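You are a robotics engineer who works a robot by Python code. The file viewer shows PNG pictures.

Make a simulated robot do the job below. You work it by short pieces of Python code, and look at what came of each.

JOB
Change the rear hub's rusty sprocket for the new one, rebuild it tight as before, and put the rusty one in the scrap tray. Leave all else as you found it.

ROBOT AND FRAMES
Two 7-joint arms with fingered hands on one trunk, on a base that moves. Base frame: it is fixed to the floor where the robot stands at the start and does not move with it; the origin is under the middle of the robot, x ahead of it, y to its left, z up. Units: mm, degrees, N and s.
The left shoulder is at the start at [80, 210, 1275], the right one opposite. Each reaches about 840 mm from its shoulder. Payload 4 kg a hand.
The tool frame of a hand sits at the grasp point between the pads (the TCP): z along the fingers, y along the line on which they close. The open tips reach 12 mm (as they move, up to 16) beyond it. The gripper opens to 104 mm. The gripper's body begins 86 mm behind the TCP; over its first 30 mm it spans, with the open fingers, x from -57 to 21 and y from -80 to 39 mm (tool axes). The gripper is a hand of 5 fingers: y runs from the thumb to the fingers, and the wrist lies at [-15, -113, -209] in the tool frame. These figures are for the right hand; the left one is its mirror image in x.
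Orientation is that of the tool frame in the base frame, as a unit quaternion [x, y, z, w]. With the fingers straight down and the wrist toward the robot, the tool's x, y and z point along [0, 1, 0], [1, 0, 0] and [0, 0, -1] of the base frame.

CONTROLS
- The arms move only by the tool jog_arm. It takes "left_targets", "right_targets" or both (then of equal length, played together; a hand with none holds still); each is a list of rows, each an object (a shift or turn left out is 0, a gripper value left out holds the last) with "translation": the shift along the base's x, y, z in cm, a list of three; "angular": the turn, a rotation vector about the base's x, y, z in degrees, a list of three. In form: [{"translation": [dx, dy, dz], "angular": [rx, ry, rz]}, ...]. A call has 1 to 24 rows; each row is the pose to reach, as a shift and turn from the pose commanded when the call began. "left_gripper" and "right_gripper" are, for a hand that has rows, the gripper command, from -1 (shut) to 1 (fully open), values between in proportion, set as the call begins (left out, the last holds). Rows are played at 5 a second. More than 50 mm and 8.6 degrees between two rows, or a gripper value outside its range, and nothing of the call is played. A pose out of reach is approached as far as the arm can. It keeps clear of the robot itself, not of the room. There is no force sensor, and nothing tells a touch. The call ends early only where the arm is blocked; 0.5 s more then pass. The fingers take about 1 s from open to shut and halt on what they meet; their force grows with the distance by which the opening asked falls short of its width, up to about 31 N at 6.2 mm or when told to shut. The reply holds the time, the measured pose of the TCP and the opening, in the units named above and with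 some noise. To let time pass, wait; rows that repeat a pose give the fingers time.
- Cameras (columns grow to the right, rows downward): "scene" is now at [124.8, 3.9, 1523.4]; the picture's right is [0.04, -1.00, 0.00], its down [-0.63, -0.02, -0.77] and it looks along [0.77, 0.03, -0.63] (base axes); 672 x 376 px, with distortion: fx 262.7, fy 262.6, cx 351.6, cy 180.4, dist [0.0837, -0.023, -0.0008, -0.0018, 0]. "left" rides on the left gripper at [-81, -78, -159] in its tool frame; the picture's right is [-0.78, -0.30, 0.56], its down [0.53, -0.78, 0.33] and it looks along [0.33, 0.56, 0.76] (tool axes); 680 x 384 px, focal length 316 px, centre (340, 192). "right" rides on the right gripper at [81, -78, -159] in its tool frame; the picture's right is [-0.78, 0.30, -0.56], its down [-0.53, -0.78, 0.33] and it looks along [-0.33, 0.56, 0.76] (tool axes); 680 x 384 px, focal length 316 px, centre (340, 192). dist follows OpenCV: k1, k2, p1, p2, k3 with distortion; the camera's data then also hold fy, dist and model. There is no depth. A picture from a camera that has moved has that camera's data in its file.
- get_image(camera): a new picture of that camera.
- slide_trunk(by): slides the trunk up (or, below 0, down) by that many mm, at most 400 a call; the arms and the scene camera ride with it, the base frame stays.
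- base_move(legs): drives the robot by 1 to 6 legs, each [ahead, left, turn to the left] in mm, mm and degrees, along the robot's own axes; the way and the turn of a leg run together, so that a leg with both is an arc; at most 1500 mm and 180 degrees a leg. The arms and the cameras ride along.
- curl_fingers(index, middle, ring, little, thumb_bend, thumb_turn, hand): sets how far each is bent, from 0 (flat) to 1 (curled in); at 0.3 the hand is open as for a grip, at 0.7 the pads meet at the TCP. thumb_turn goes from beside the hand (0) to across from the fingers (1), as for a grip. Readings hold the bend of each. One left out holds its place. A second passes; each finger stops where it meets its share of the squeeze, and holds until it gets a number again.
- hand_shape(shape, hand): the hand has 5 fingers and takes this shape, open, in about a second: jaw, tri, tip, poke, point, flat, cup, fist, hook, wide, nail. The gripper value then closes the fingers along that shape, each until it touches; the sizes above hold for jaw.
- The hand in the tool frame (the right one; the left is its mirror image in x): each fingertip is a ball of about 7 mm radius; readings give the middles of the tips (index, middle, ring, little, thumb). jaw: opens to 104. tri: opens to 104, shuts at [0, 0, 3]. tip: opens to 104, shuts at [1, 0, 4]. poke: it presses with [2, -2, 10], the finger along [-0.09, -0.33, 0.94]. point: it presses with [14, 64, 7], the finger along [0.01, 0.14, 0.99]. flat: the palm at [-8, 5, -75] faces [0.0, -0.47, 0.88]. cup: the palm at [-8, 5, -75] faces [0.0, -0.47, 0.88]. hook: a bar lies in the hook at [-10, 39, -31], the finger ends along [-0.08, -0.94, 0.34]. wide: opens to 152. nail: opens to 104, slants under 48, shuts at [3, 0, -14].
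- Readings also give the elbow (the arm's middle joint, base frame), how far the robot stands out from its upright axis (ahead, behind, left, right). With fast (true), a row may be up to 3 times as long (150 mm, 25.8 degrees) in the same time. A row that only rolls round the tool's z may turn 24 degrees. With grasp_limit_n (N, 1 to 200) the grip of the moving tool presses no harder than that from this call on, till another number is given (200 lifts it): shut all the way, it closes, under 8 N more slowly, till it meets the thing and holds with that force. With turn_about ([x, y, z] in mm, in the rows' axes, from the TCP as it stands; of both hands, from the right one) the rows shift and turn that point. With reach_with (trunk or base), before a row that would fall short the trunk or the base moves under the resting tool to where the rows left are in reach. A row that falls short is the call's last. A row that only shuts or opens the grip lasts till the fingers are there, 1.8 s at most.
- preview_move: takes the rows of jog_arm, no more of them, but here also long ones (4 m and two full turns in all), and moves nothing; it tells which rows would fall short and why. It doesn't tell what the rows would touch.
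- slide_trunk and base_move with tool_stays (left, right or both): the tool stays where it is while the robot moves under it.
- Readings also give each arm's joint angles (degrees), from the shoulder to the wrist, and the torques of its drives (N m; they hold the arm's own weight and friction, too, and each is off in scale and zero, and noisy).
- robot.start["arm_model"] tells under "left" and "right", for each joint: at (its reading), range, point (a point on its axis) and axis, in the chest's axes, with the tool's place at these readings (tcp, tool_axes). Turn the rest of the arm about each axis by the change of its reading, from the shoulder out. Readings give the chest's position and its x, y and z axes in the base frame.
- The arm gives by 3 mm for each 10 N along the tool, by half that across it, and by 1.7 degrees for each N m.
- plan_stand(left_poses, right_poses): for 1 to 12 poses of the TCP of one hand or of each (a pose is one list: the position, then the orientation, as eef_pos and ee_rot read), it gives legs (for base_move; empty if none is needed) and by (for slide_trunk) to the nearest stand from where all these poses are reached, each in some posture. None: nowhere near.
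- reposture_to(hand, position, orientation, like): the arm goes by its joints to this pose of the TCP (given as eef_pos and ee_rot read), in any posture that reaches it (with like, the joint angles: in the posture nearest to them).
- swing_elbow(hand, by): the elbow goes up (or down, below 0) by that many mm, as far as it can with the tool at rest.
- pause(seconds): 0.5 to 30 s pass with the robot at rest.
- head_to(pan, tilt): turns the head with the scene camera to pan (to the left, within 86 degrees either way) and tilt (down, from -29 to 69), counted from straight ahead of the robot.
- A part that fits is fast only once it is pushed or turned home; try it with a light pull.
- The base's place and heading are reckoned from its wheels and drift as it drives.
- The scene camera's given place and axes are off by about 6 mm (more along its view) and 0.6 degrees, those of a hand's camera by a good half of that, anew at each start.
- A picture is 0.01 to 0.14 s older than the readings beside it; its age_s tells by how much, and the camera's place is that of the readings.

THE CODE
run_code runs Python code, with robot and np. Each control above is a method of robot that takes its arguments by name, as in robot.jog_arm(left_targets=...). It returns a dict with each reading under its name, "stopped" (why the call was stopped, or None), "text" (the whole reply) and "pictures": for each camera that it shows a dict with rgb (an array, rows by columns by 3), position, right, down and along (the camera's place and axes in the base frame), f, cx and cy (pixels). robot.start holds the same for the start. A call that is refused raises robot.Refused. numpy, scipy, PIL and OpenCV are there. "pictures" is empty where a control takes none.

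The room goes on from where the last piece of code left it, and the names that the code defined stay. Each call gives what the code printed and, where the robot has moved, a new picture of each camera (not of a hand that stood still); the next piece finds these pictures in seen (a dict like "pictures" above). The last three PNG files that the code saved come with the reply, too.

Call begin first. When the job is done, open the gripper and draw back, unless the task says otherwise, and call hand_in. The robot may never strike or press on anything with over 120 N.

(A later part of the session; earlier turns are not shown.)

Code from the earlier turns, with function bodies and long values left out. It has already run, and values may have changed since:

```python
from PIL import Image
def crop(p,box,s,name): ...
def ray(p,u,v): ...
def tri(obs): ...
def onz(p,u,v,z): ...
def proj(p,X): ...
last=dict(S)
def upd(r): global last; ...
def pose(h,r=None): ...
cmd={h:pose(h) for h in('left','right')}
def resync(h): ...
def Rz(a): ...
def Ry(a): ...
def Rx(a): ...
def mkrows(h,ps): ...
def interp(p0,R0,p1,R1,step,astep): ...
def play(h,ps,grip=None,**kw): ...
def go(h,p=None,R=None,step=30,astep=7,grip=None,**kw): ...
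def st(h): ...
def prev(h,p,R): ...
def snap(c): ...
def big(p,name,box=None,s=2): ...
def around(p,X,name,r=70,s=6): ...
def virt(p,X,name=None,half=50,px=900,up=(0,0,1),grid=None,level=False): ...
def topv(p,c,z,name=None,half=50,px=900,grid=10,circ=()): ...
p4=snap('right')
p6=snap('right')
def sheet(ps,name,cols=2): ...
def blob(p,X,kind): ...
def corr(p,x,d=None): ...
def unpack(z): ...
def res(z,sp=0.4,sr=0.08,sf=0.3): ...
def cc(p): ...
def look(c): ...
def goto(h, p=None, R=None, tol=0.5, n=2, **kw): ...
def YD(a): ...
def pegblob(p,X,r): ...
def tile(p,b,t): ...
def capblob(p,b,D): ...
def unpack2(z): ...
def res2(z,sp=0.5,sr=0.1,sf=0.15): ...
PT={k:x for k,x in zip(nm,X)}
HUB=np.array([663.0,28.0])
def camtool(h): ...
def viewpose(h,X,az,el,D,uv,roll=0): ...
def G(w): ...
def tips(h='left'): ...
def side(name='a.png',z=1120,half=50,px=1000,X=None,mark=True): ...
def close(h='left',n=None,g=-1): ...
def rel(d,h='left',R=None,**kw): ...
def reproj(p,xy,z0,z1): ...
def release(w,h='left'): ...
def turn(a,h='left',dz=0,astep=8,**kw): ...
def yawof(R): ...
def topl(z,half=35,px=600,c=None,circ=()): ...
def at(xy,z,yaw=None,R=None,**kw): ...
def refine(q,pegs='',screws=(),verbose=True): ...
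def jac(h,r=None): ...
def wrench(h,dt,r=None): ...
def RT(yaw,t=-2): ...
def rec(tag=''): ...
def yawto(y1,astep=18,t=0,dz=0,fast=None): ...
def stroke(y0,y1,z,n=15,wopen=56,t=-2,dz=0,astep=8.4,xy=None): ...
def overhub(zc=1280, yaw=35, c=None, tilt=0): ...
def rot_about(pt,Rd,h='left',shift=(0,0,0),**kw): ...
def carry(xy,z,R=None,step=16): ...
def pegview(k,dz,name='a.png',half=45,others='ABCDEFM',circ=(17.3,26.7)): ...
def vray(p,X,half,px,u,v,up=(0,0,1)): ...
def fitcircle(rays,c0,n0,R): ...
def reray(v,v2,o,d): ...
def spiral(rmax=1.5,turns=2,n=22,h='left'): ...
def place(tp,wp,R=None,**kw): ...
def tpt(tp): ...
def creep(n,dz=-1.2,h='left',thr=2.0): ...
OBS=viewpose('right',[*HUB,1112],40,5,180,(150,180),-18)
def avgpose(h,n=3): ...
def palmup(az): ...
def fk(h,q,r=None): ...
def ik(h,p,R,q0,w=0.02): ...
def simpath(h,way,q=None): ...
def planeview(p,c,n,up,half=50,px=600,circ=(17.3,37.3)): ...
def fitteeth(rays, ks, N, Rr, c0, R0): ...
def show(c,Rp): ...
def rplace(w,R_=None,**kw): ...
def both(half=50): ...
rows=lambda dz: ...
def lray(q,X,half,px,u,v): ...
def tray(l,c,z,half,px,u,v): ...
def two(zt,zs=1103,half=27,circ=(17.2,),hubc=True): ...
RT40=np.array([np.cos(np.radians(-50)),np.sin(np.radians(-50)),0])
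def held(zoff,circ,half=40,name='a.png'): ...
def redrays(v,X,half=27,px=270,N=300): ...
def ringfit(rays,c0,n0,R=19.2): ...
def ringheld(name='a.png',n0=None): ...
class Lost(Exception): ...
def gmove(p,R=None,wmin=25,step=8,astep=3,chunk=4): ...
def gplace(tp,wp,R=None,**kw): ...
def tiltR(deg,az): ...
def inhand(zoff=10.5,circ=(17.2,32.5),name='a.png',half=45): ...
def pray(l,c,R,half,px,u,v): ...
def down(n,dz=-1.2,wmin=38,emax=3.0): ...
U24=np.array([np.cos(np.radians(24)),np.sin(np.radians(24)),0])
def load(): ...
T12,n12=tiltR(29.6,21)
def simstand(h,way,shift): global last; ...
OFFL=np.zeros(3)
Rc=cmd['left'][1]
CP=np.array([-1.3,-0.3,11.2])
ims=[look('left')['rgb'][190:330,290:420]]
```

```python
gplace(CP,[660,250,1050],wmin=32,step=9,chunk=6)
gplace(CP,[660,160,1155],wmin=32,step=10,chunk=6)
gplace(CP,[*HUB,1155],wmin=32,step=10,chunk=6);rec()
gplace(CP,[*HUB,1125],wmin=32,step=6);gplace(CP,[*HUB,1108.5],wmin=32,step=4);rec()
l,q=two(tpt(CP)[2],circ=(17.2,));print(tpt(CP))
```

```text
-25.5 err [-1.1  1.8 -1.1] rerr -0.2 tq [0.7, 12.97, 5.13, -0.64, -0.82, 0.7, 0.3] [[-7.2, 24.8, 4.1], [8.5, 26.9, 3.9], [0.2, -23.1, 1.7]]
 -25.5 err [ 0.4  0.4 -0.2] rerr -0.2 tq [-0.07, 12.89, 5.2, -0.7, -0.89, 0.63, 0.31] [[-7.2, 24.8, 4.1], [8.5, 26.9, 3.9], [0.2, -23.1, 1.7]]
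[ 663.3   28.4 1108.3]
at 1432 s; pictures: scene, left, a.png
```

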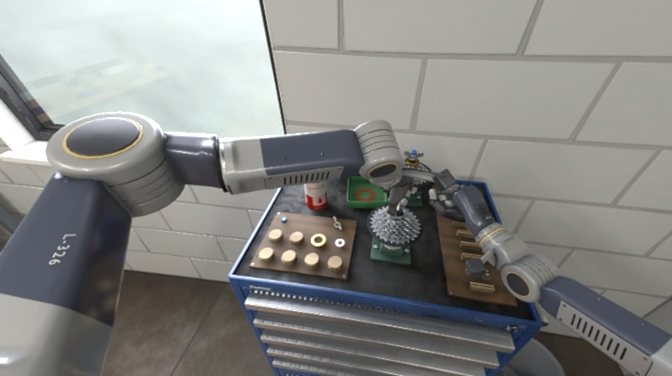

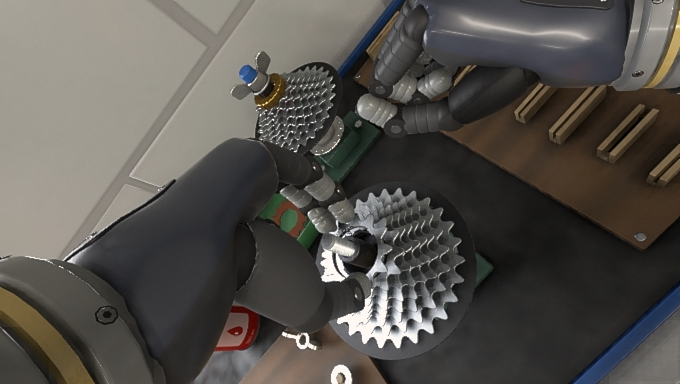

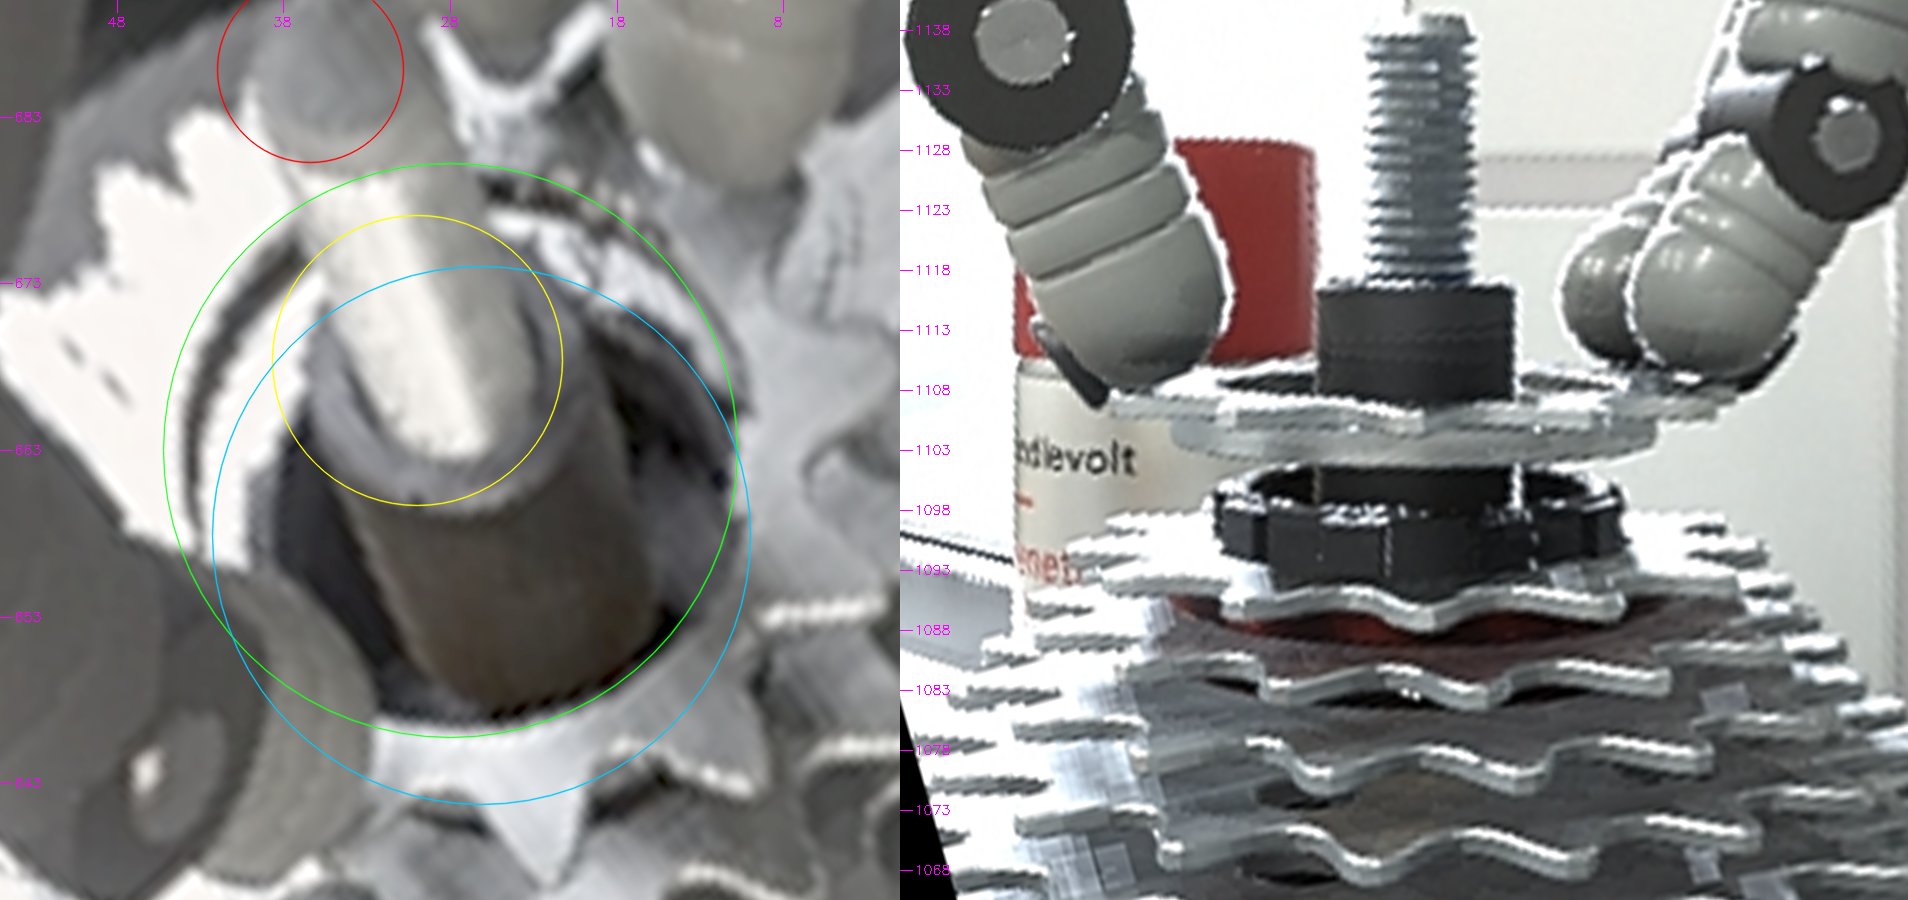

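```python
rot_about(np.array([*HUB,1108.]),Rz(-1.0),shift=0.3*RT40)
def down2(n,dz=-1.0,wmin=30,lmin=16.9):
    for i in range(n):
        rel([0,0,dz]);rec();print('   load %.1f'%load(),tpt(CP))
        if load()<lmin or last['left_width']<wmin: print('halt');break
down2(7)
l,q=two(tpt(CP)[2],circ=(17.2,));print(tpt(CP))
```

```text
-26.5 err [-0.7 -0.1  1.1] rerr -0.2 tq [-0.02, 13.43, 5.53, -0.42, -0.76, 0.58, 0.24] [[-7.2, 24.8, 4.1], [8.5, 26.9, 3.9], [0.2, -23.1, 1.7]]
   load 20.1 [ 662.5   27.7 1108.6]
 -26.5 err [-2.   0.  -0.5] rerr -0.2 tq [0.28, 13.05, 5.31, -0.38, -0.8, 0.62, 0.28] [[-7.2, 24.8, 4.1], [8.5, 26.9, 3.9], [0.2, -23.1, 1.7]]
   load 19.6 [ 661.2   27.8 1106. ]
 -26.5 err [-1.4  1.5  0.4] rerr -0.2 tq [0.58, 12.89, 5.27, -0.02, -0.87, 0.66, 0.26] [[-7.2, 24.8, 4.1], [8.5, 26.9, 3.9], [0.2, -23.1, 1.7]]
   load 19.5 [ 661.8   29.3 1105.9]
 -26.5 err [-1.3  0.8 -0.4] rerr -0.2 tq [0.58, 12.93, 5.45, -0.49, -0.78, 0.62, 0.31] [[-7.2, 24.8, 4.1], [8.5, 26.9, 3.9], [0.2, -23.1, 1.7]]
   load 19.6 [ 661.9   28.6 1104.1]
 -26.5 err [-1.5 -0.2  1.4] rerr -0.2 tq [1.07, 11.71, 4.0, 0.11, -0.73, 0.21, 0.19] [[-7.2, 24.8, 4.1], [8.5, 26.9, 3.9], [0.1, -25.0, 1.6]]
   load 16.1 [ 661.7   27.6 1104.9]
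halt
[ 661.7   27.6 1104.9]
at 1435 s; pictures: scene, left, a.png
```

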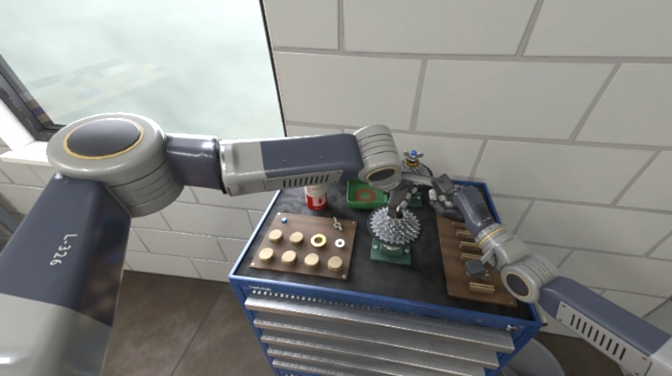

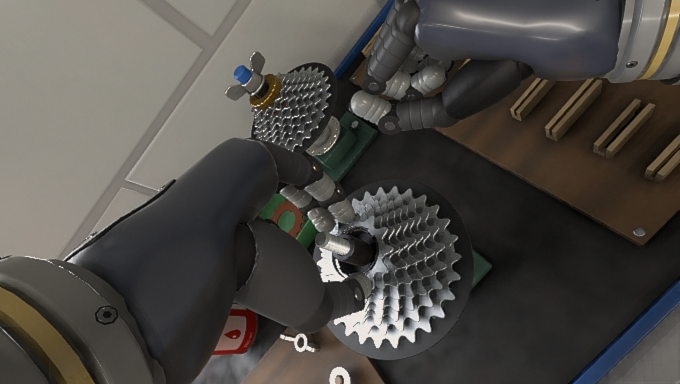

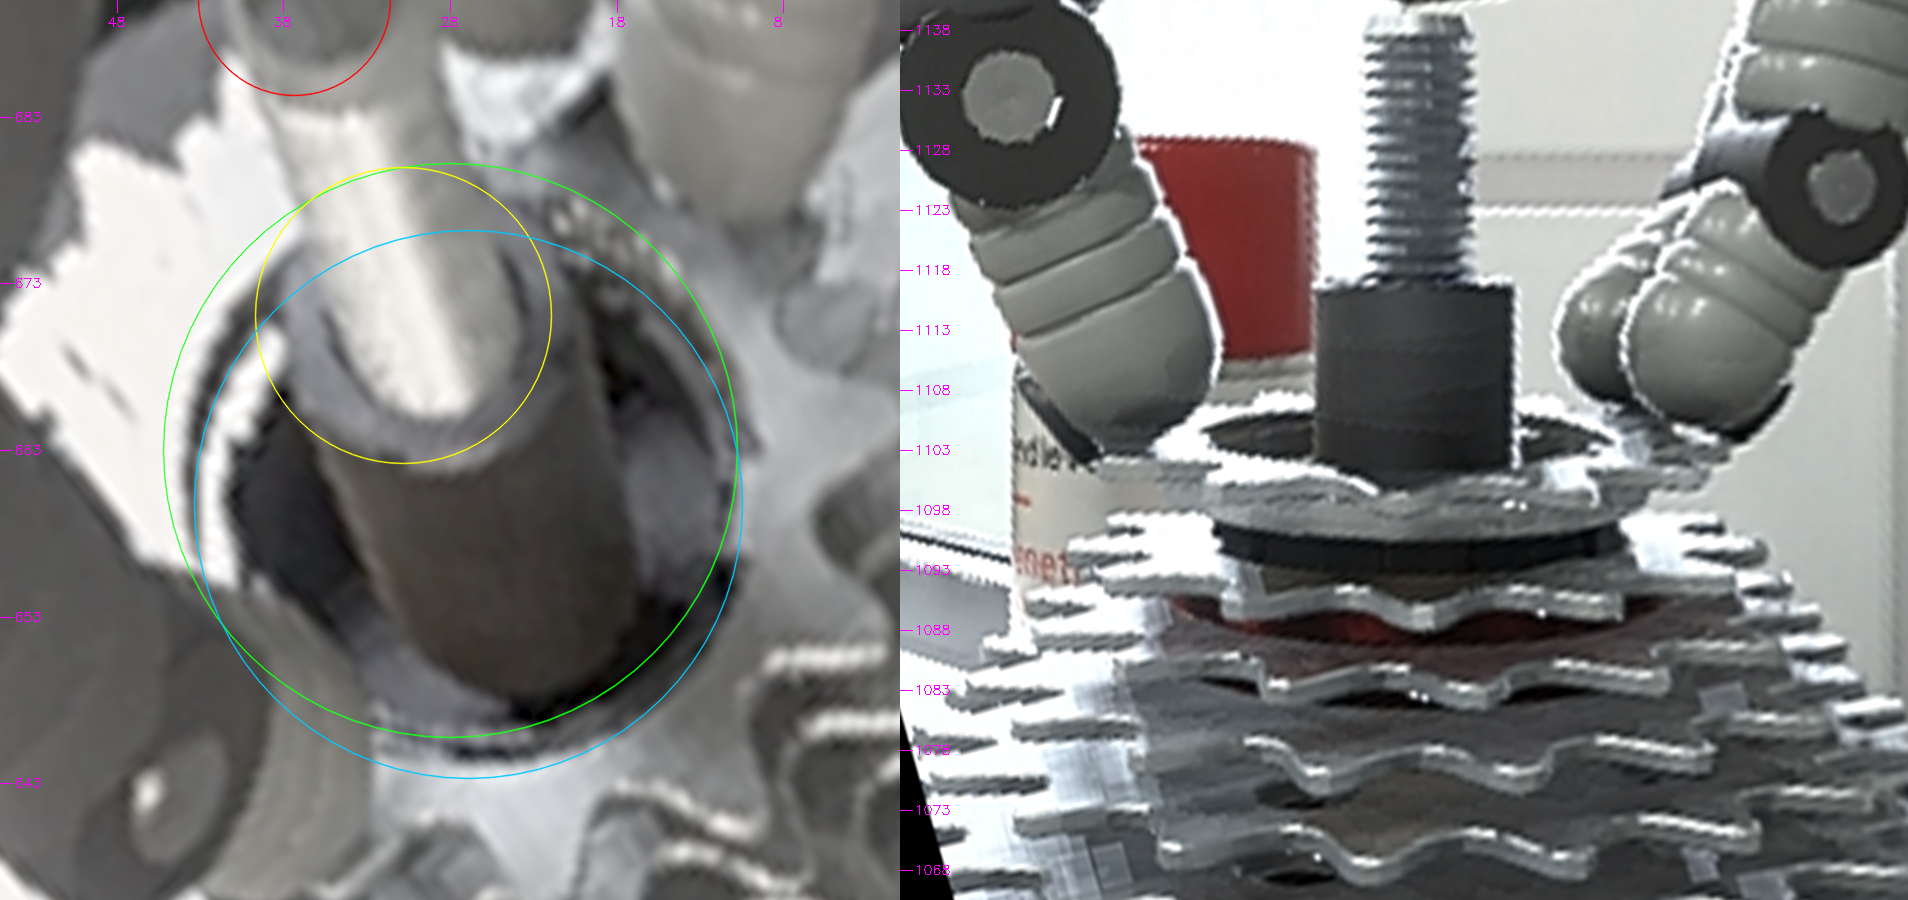

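```python
rel(0.7*RT40+0.5*U24);rec();print(load())
pc=np.array([*HUB,1104.])
if load()<18.8: rel(0.5*U24);rec();print(load())
for a in (-1.5,-1.5,3,1.5,1.5,-3):
    if load()>18.8: print('free');break
    rot_about(pc,Rz(a));rec(a);print(load())
l,q=two(tpt(CP)[2],circ=(17.2,));print(tpt(CP))
```

```text
-26.5 err [-1.2  0.  -0.2] rerr -0.2 tq [0.96, 11.93, 4.37, 0.01, -0.66, 0.26, 0.28] [[-8.3, 25.1, 3.0], [8.5, 26.9, 3.9], [-1.0, -24.5, 2.4]]
16.82
 -26.5 err [-1.7  0.  -0.3] rerr -0.2 tq [1.0, 12.11, 3.79, 0.06, -0.64, 0.18, 0.25] [[-8.3, 25.1, 3.0], [8.5, 26.9, 3.9], [-1.0, -24.5, 2.4]]
16.259999999999998
-1.5 -28.0 err [-1.4  0.2 -0.3] rerr 0.2 tq [1.04, 11.75, 4.35, 0.02, -0.53, 0.29, 0.2] [[-8.3, 25.1, 3.0], [8.5, 26.9, 3.9], [-0.7, -24.0, 2.7]]
16.68
-1.5 -29.5 err [-1.5  2.5  0.9] rerr 0.1 tq [1.14, 12.14, 4.35, 0.04, -0.54, 0.22, 0.19] [[-8.0, 25.3, 3.9], [8.5, 26.9, 3.9], [-0.7, -24.0, 2.7]]
16.930000000000003
3 -26.5 err [-1.2  0.3 -0.9] rerr 0.1 tq [0.21, 13.07, 4.8, -0.34, -0.81, 0.48, 0.28] [[-8.0, 25.3, 3.9], [8.5, 26.9, 3.9], [-0.9, -24.0, 2.0]]
18.830000000000002
free
[ 663.3   28.  1102.6]
at 1438 s; pictures: scene, a.png
```

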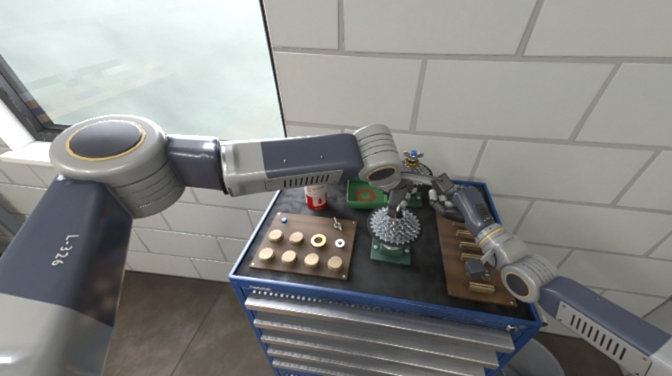

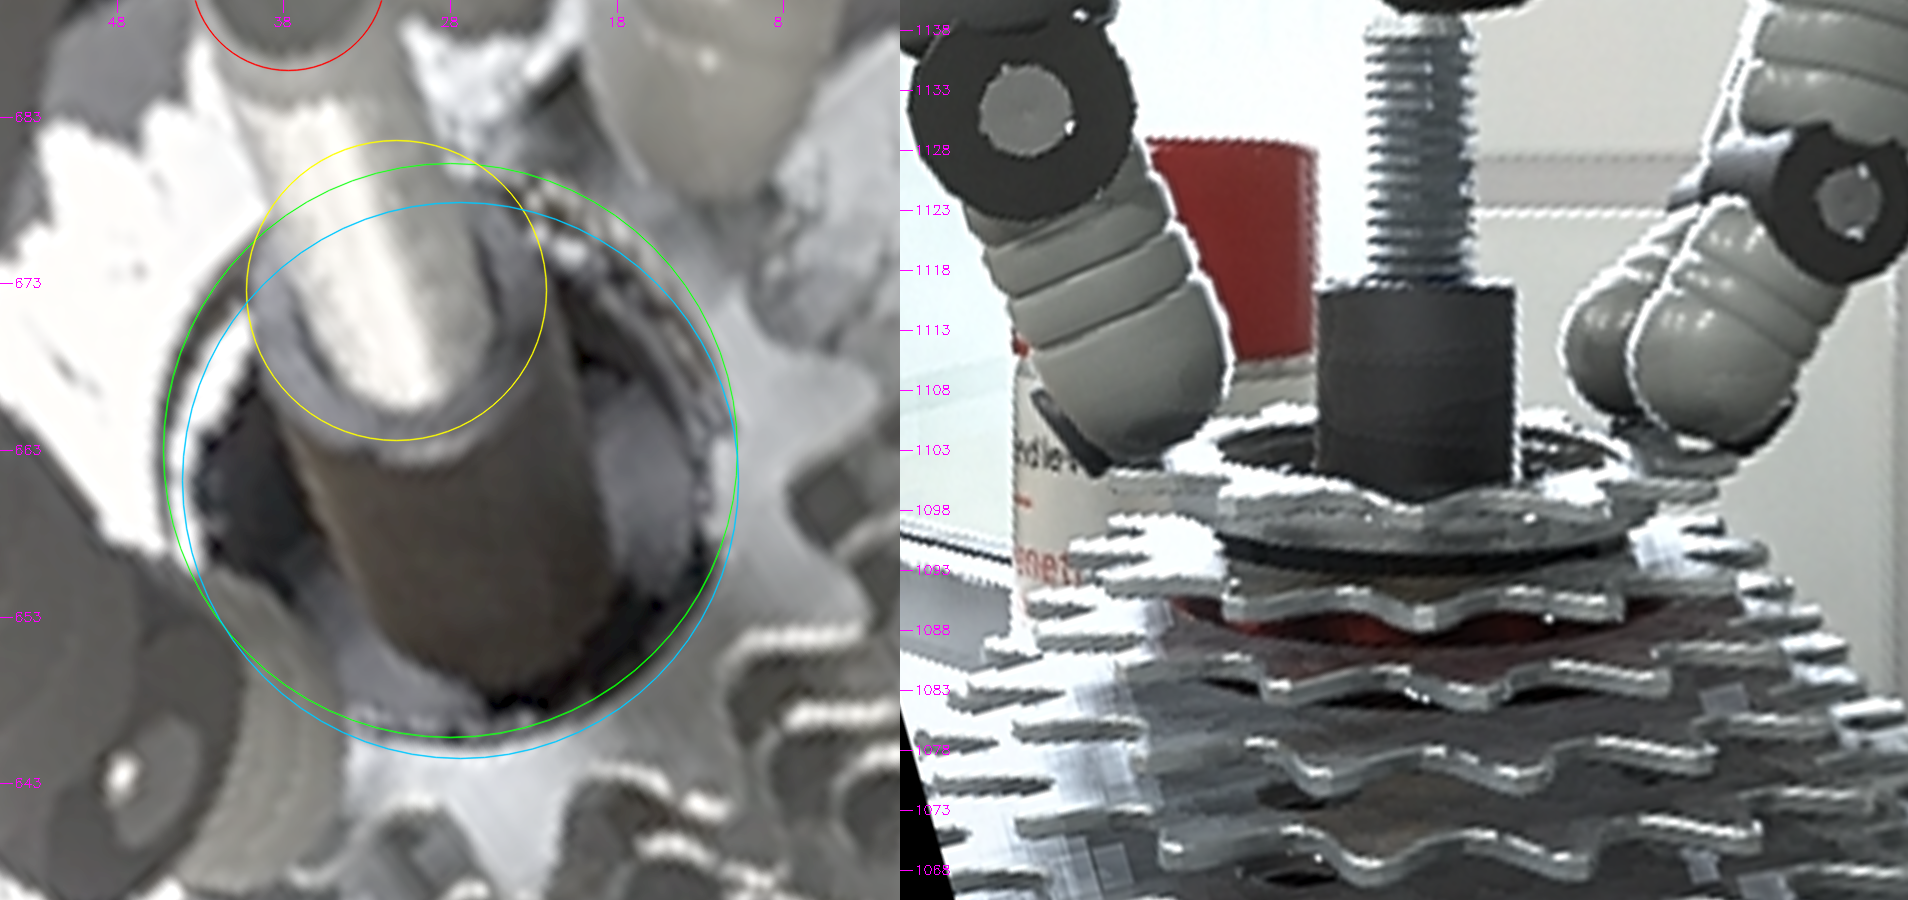

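```python
import inspect
l,q=two(1102.5)
print(pose('left')[0],cmd['left'][0],OFFL,last['left_width'],load(),tpt(CP))
```

```text
[ 664.2   29.  1113.8] [ 665.4    28.67 1114.7 ] [0. 0. 0.] 36.7 18.830000000000002 [ 663.3   28.  1102.6]
at 1438 s; pictures: a.png
```

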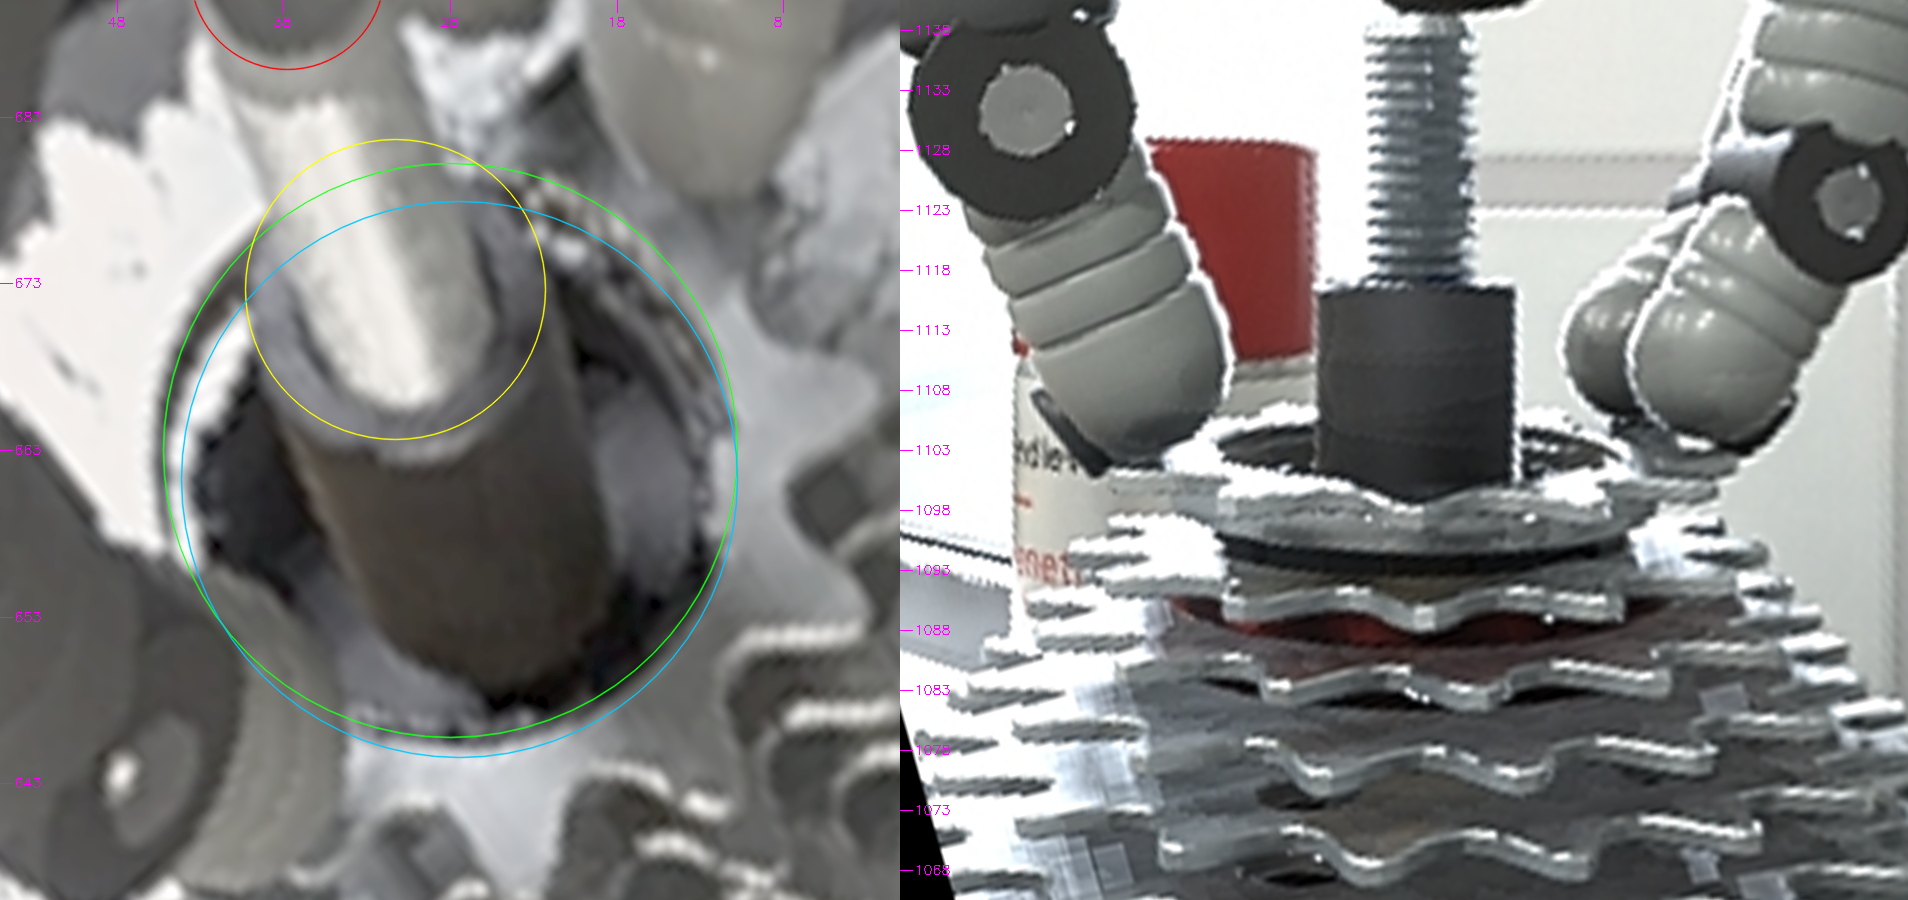

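```python
rel(-0.5*np.array(U24)) if len(U24)==3 else rel([-0.5*U24[0],-0.5*U24[1],0])
print(load())
down2(3,dz=-0.8,wmin=30,lmin=16.5)
l,q=two(1101.5)
```

```text
17.53
 -26.5 err [-0.9  0.1 -0.5] rerr 0.0 tq [0.21, 12.71, 4.85, 0.36, -0.52, 0.41, 0.27] [[-8.0, 25.3, 3.9], [8.5, 26.9, 3.9], [-0.1, -24.0, 2.0]]
   load 18.4 [ 663.2   27.6 1102.2]
 -26.5 err [-0.1  0.6 -0.1] rerr 0.0 tq [0.86, 11.48, 4.19, 0.3, -0.5, 0.12, 0.15] [[-8.0, 25.3, 3.9], [8.5, 26.9, 3.9], [-0.1, -24.0, 2.0]]
   load 15.9 [ 664.    28.1 1101.8]
halt
at 1439 s; pictures: scene, a.png
```

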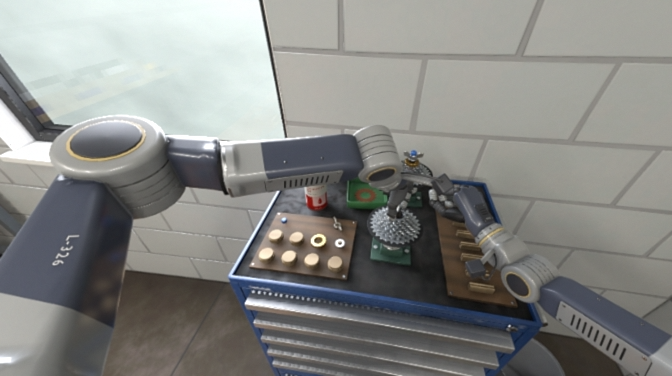

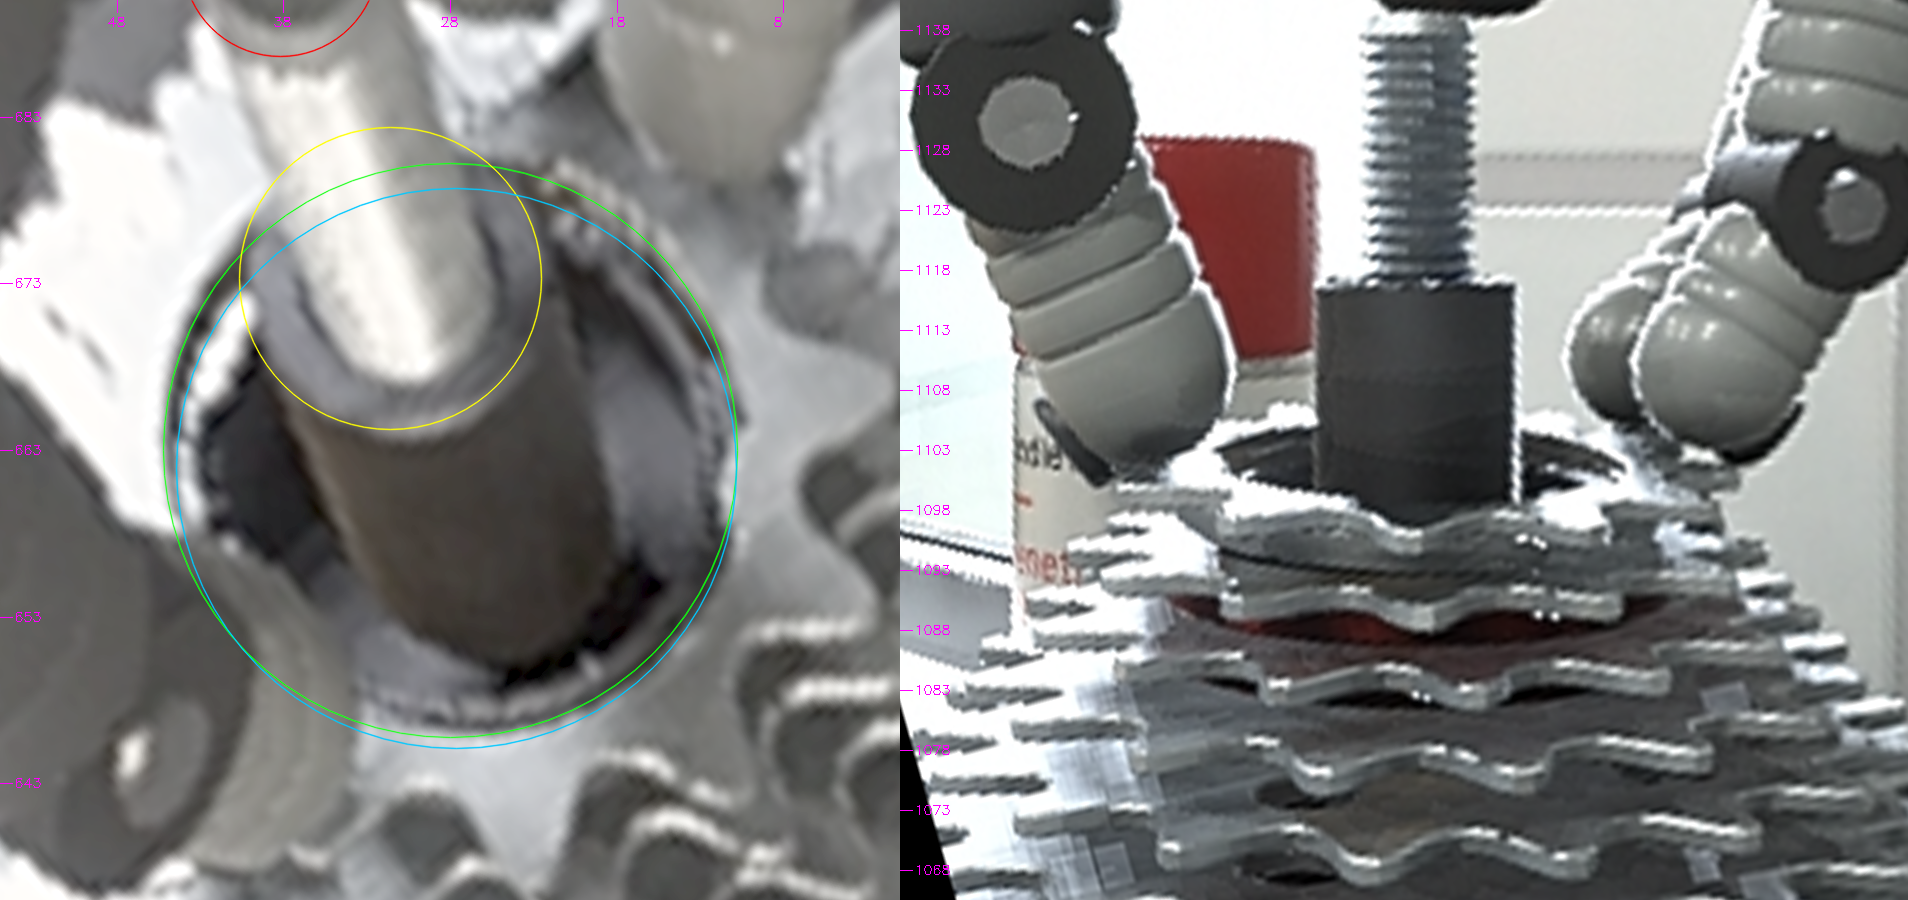

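```python
rel([0,0,0.8]);print(load())
release(44);print(last['left_width'],load());release(52)
rel([0,0,12],step=6);rel([0,0,18],step=10)
l,q=two(1101)
```

```text
17.0
42.6 19.88
at 1444 s; pictures: scene, left, a.png
```

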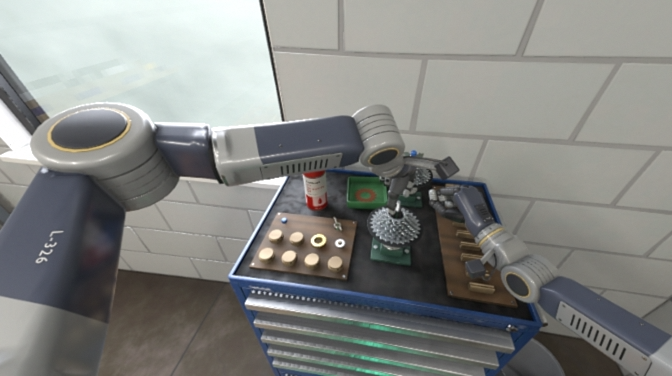

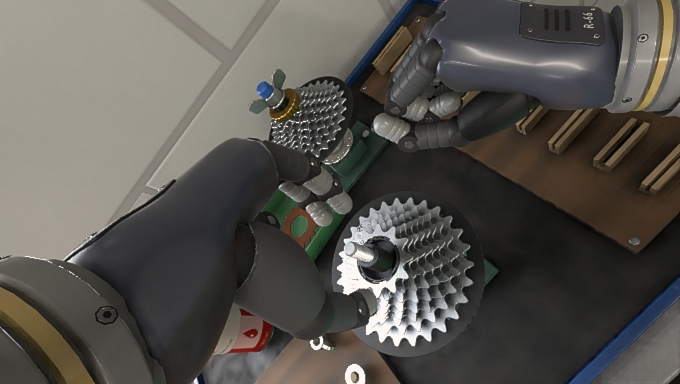

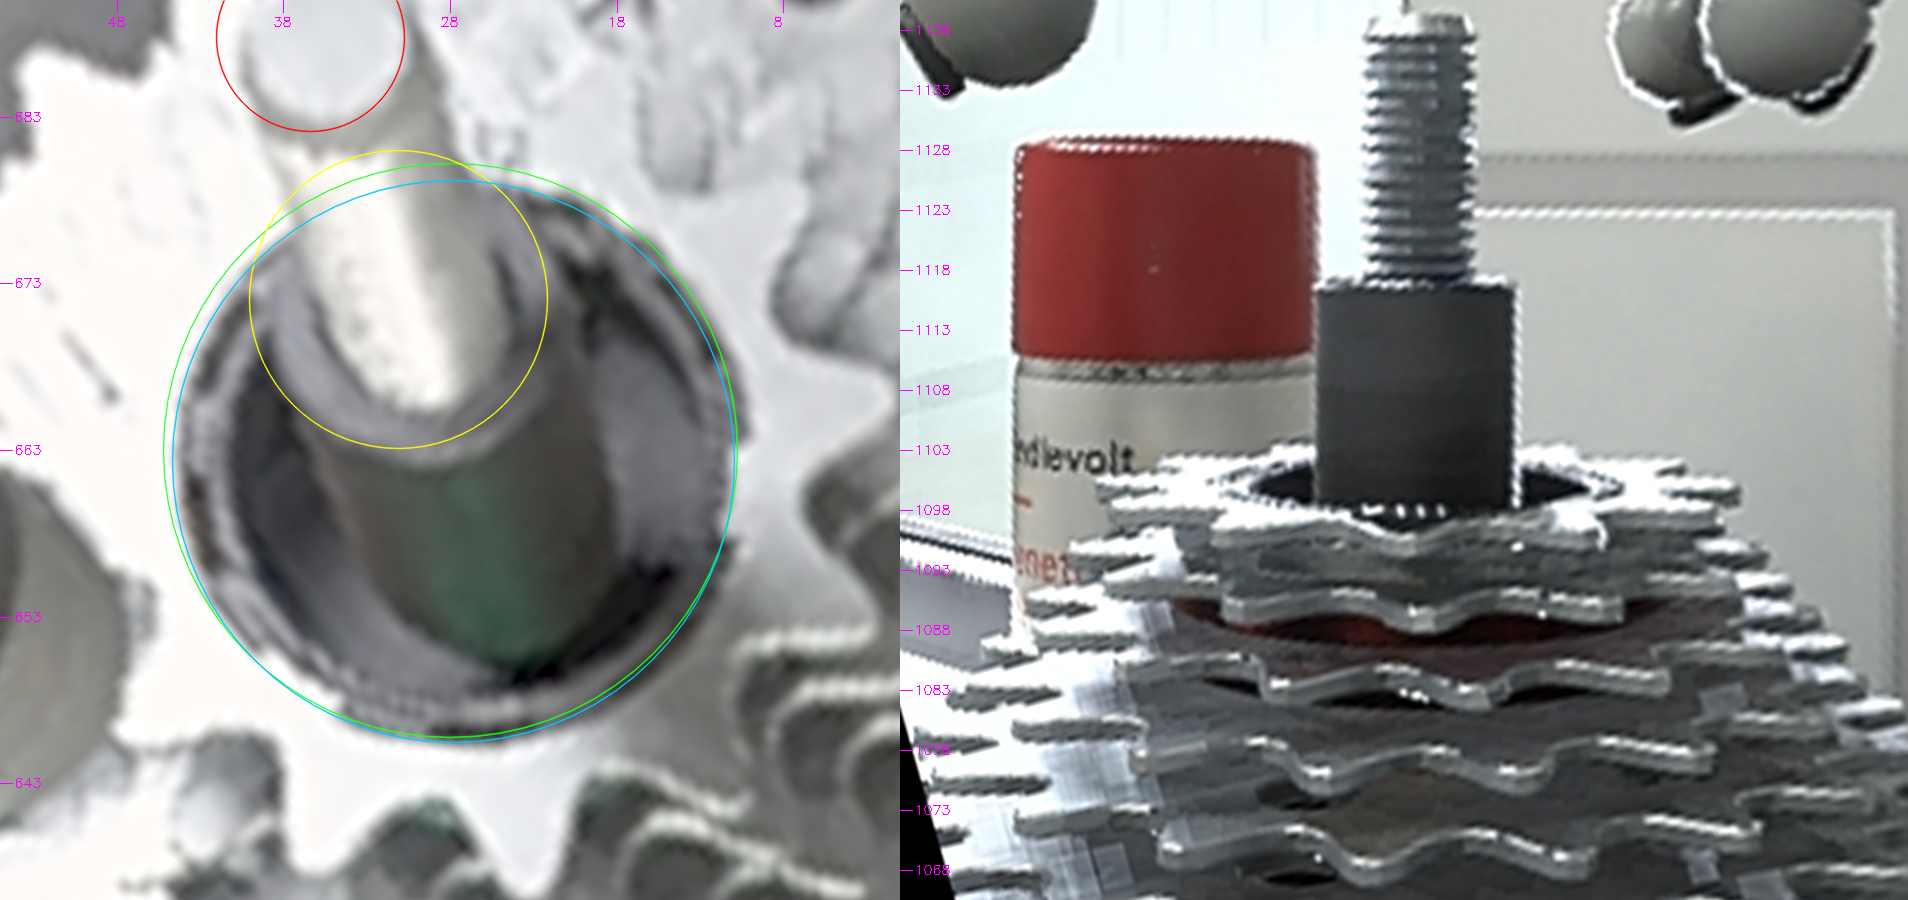

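```python
def cmpv(pics,z=1100,half=50,px=660,name='a.png'):
    ims=[]
    for p_ in pics:
        o=p_['position'];print(np.round(o,1),'az',np.degrees(np.arctan2(o[1]-HUB[1],o[0]-HUB[0])).round(1))
        ims.append(virt(p_,[*HUB,z],half=half,px=px,grid=5,level=True))
    Image.fromarray(np.hstack(ims)).save(name)
cmpv([p4,p6,q],z=1105,half=45)
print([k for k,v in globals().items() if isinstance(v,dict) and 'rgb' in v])
```

```text
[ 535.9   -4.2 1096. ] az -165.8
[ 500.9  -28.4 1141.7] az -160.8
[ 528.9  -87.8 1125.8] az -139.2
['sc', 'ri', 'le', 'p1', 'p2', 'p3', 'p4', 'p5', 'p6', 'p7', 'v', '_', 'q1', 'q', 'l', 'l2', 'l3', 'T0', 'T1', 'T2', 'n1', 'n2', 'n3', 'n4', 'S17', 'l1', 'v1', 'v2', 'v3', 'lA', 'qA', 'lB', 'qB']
at 1444 s; pictures: a.png
```

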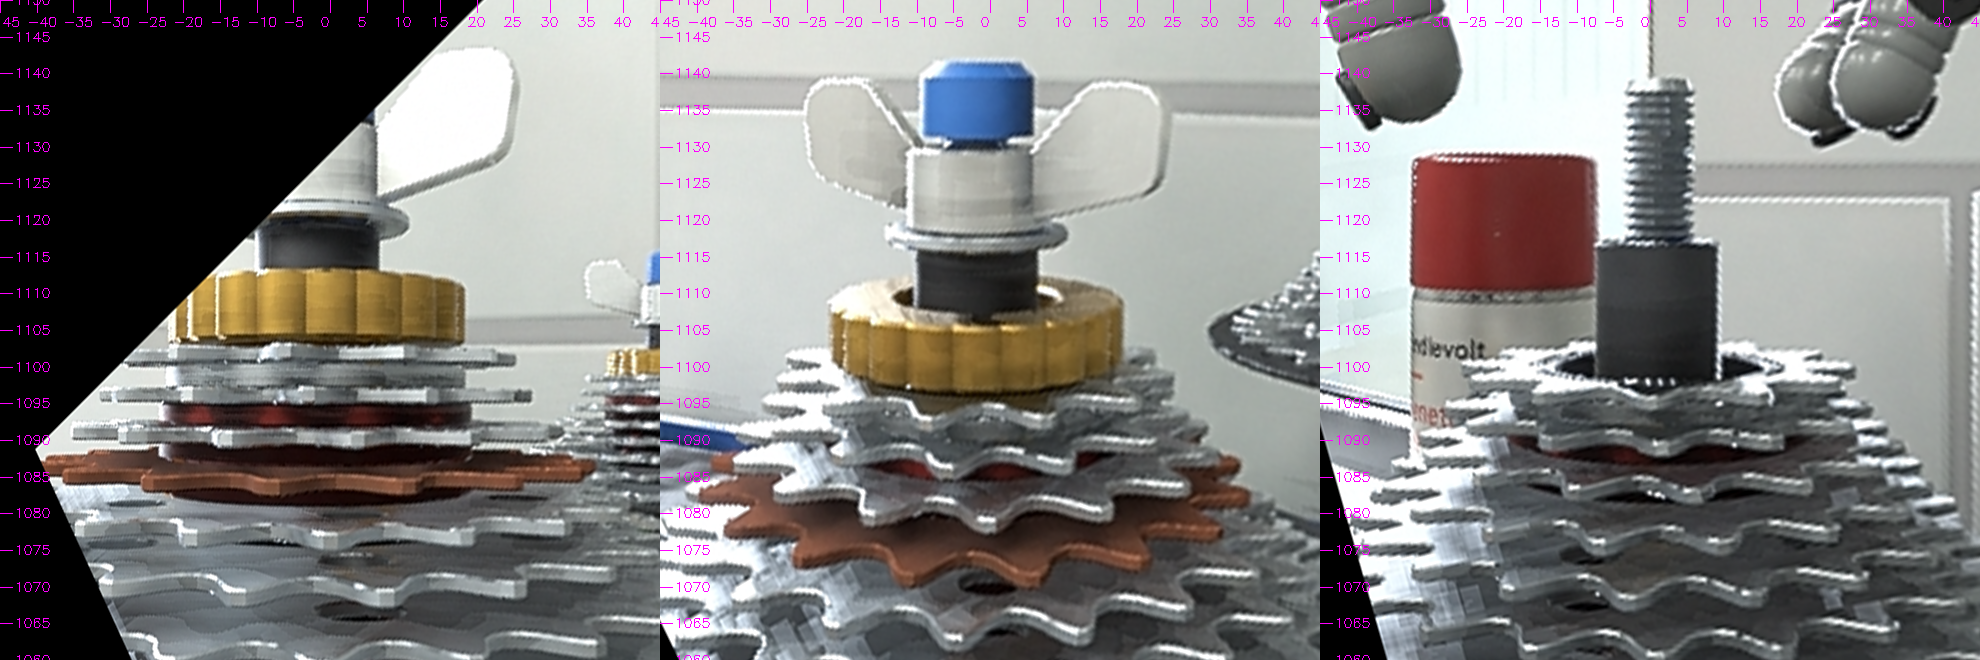

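```python
print(PT, OBS)
st('left');st('right')
print({k:v for k,v in last.items() if k not in('pictures','text')})
```

```text
{'s1': array([609.05, 369.01, 966.05]), 's2': array([583.13, 144.94, 964.55]), 's3': array([753.37, 125.35, 966.25]), 's4': array([779.87, 350.  , 965.92]), 'r1': array([555.58, -96.53, 967.81]), 'r2': array([ 540.4, -222.5,  964.3]), 'r3': array([ 922.88, -139.44,  968.56]), 'r4': array([ 908.31, -263.25,  968.37]), 'cap': array([ 662.96,   27.95, 1134.38]), 'cap2': array([ 865.24,  -35.41, 1134.88]), 'A': array([688.79, 333.04, 981.26]), 'B': array([682.92, 276.12, 981.28]), 'C': array([630.27, 338.82, 981.4 ]), 'D': array([624.58, 282.73, 981.15]), 'E': array([617.87, 225.7 , 980.86]), 'F': array([611.26, 168.37, 980.97]), 'M': array([677.41, 219.03, 969.86]), 'W': array([670.09, 161.82, 981.21]), 'G': array([731.51, 173.7 , 970.22]), 'H': array([749.89, 327.  , 969.96])} (array([ 717.31,  -62.86, 1103.38]), Rotation.from_matrix(array([[-0.5 ,  0.51,  0.7 ],
                            [ 0.83,  0.05,  0.55],
                            [ 0.24,  0.86, -0.45]])))
left t 1443.8 pos [ 662.8   29.7 1143.8] err [-2.1  1.2 -0.1] rot err [0.1 0.1 0. ] w 49.8 q [6.3, 104.3, -95.3, 76.0, 77.7, -62.1, 49.6]
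right t 1443.8 pos [ 720.7  -63.  1102.5] err [ 1.2 -1.1 -2.1] rot err [ 0.1 -0.1 -0. ] w 0.4 q [68.4, 64.8, -107.0, 89.7, 64.6, 24.8, 13.1]
{'stopped': None, 't': 1443.8, 'left_eef_pos': [662.8, 29.7, 1143.8], 'left_ee_rot': [0.85, 0.526, 0.0, -0.001], 'left_width': 49.8, 'left_shape': 'tri', 'left_bend': [0.5, 0.5, 0.95, 0.96, 0.51, 1.0], 'left_fingertips': [[-9.2, 32.3, 4.6], [8.2, 33.0, 4.1], [25.1, -7.4, -54.6], [36.6, -7.3, -61.9], [0.2, -33.3, 2.5]], 'left_joint angles': [6.3, 104.3, -95.3, 76.0, 77.7, -62.1, 49.6], 'left_joint torques': [0.32, 13.04, 5.2, -0.94, -0.72, 0.51, 0.25], 'left_elbow': [474.6, 383.2, 1368.7], 'right_eef_pos': [720.7, -63.0, 1102.5], 'right_ee_rot': [0.474, 0.707, 0.498, 0.165], 'right_width': 0.4, 'right_shape': 'fist', 'right_bend': [1.0, 1.0, 1.0, 1.0, 0.86, 0.85], 'right_fingertips': [[5.4, -5.4, -58.3], [-9.8, -7.2, -58.4], [-24.6, -8.7, -63.2], [-37.0, -8.9, -66.6], [18.6, 17.7, -20.7]], 'right_joint angles': [68.4, 64.8, -107.0, 89.7, 64.6, 24.8, 13.1], 'right_joint torques': [-0.41, 9.22, 5.56, 3.01, 0.02, 1.29, 0.01], 'right_elbow': [273.8, -348.4, 1171.1], "left joints allow a turn about the tool's z of": [100.0, -100.0], 'trunk travel left (down, up)': [-665.0, 175.0], 'robot x, y, heading': [109.8, 114.7, 0.2], 'stands out': [622.0, 270.0, 323.0, 544.0], 'chest position': [111.0, 119.8, 1291.8], 'chest axes': [[1.0, 0.0004, -0.0029], [-0.0004, 1.0, 0.001], [0.0029, -0.001, 1.0]], 'head pan, tilt': [2.2, 39.1]}
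at 1444 s; pictures: none, as the robot has not moved
```

```python
rel([0,0,50],step=15)
print(robot.preview_move(left_targets=[{'translation':[0,0,0]}])['text'][:200])
r=upd(robot.slide_trunk(by=100,tool_stays='both'));print(r['text'][:200]);st('left');st('right')
```

```text
every row is in reach
left fingertips at the last pose, as now bent (base frame): [[689.0, 7.0, 1190.0], [697.0, 22.0, 1190.0], [668.0, 55.0, 1249.0], [672.0, 65.0, 1256.0], [634.0, 44.0, 1191.0]]
t: 1447.2
left_eef_pos: [664.6, 29.0, 1191.2]
left_ee_rot: [0.851, 0.526, -0.001, -0.001]
left_width: 49.8
left_shape: tri
left_bend: [0.5, 0.5, 0.95, 0.96, 0.51, 1.0]
left_fingertips: [[-9.2, 32.3, 4
left t 1447.2 pos [ 664.6   29.  1191.2] err [-0.3  0.5 -2.7] rot err [ 0.   0.2 -0.1] w 49.8 q [5.8, 99.8, -100.1, 76.9, 72.7, -57.3, 53.5]
right t 1447.2 pos [ 719.   -62.7 1103.1] err [-0.5 -0.8 -1.5] rot err [ 0.1 -0.   0.2] w 0.4 q [63.2, 57.7, -115.6, 74.2, 57.9, 39.1, 16.9]
at 1447 s; pictures: scene, left
```

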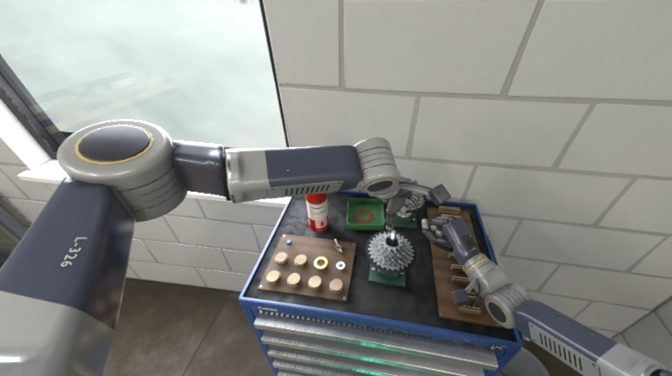

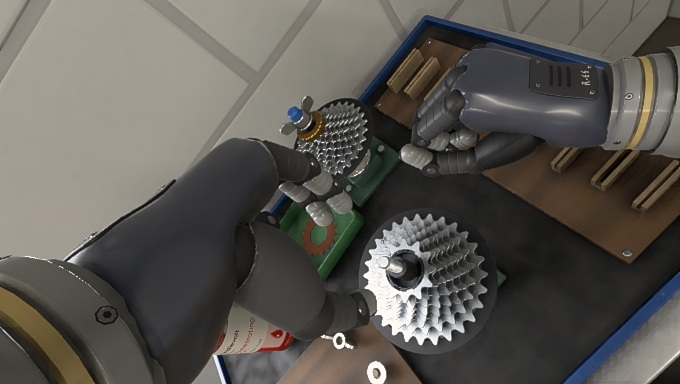

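```python
r=upd(robot.base_move(legs=[[0,-115,0]],tool_stays='both'));print(r['stopped'],r['robot x, y, heading'],r['chest position'])
for h in ('left','right'): cmd[h]=(avgpose(h,4),pose(h)[1]);st(h)
OFFL=np.zeros(3)
l,q=two(1101)
```

```text
None [106.6, 8.5, 0.0] [112.0, 7.5, 1390.4]
left t 1452.3 pos [ 664.7   32.  1192.2] err [0. 0. 0.] rot err [0. 0. 0.] w 49.8 q [26.7, 100.5, -98.0, 89.9, 74.9, -53.3, 45.4]
right t 1454.4 pos [ 718.4  -60.6 1104.3] err [0. 0. 0.] rot err [0. 0. 0.] w 0.4 q [53.5, 43.0, -102.8, 78.0, 63.2, 28.1, -4.6]
at 1454 s; pictures: scene, a.png
```

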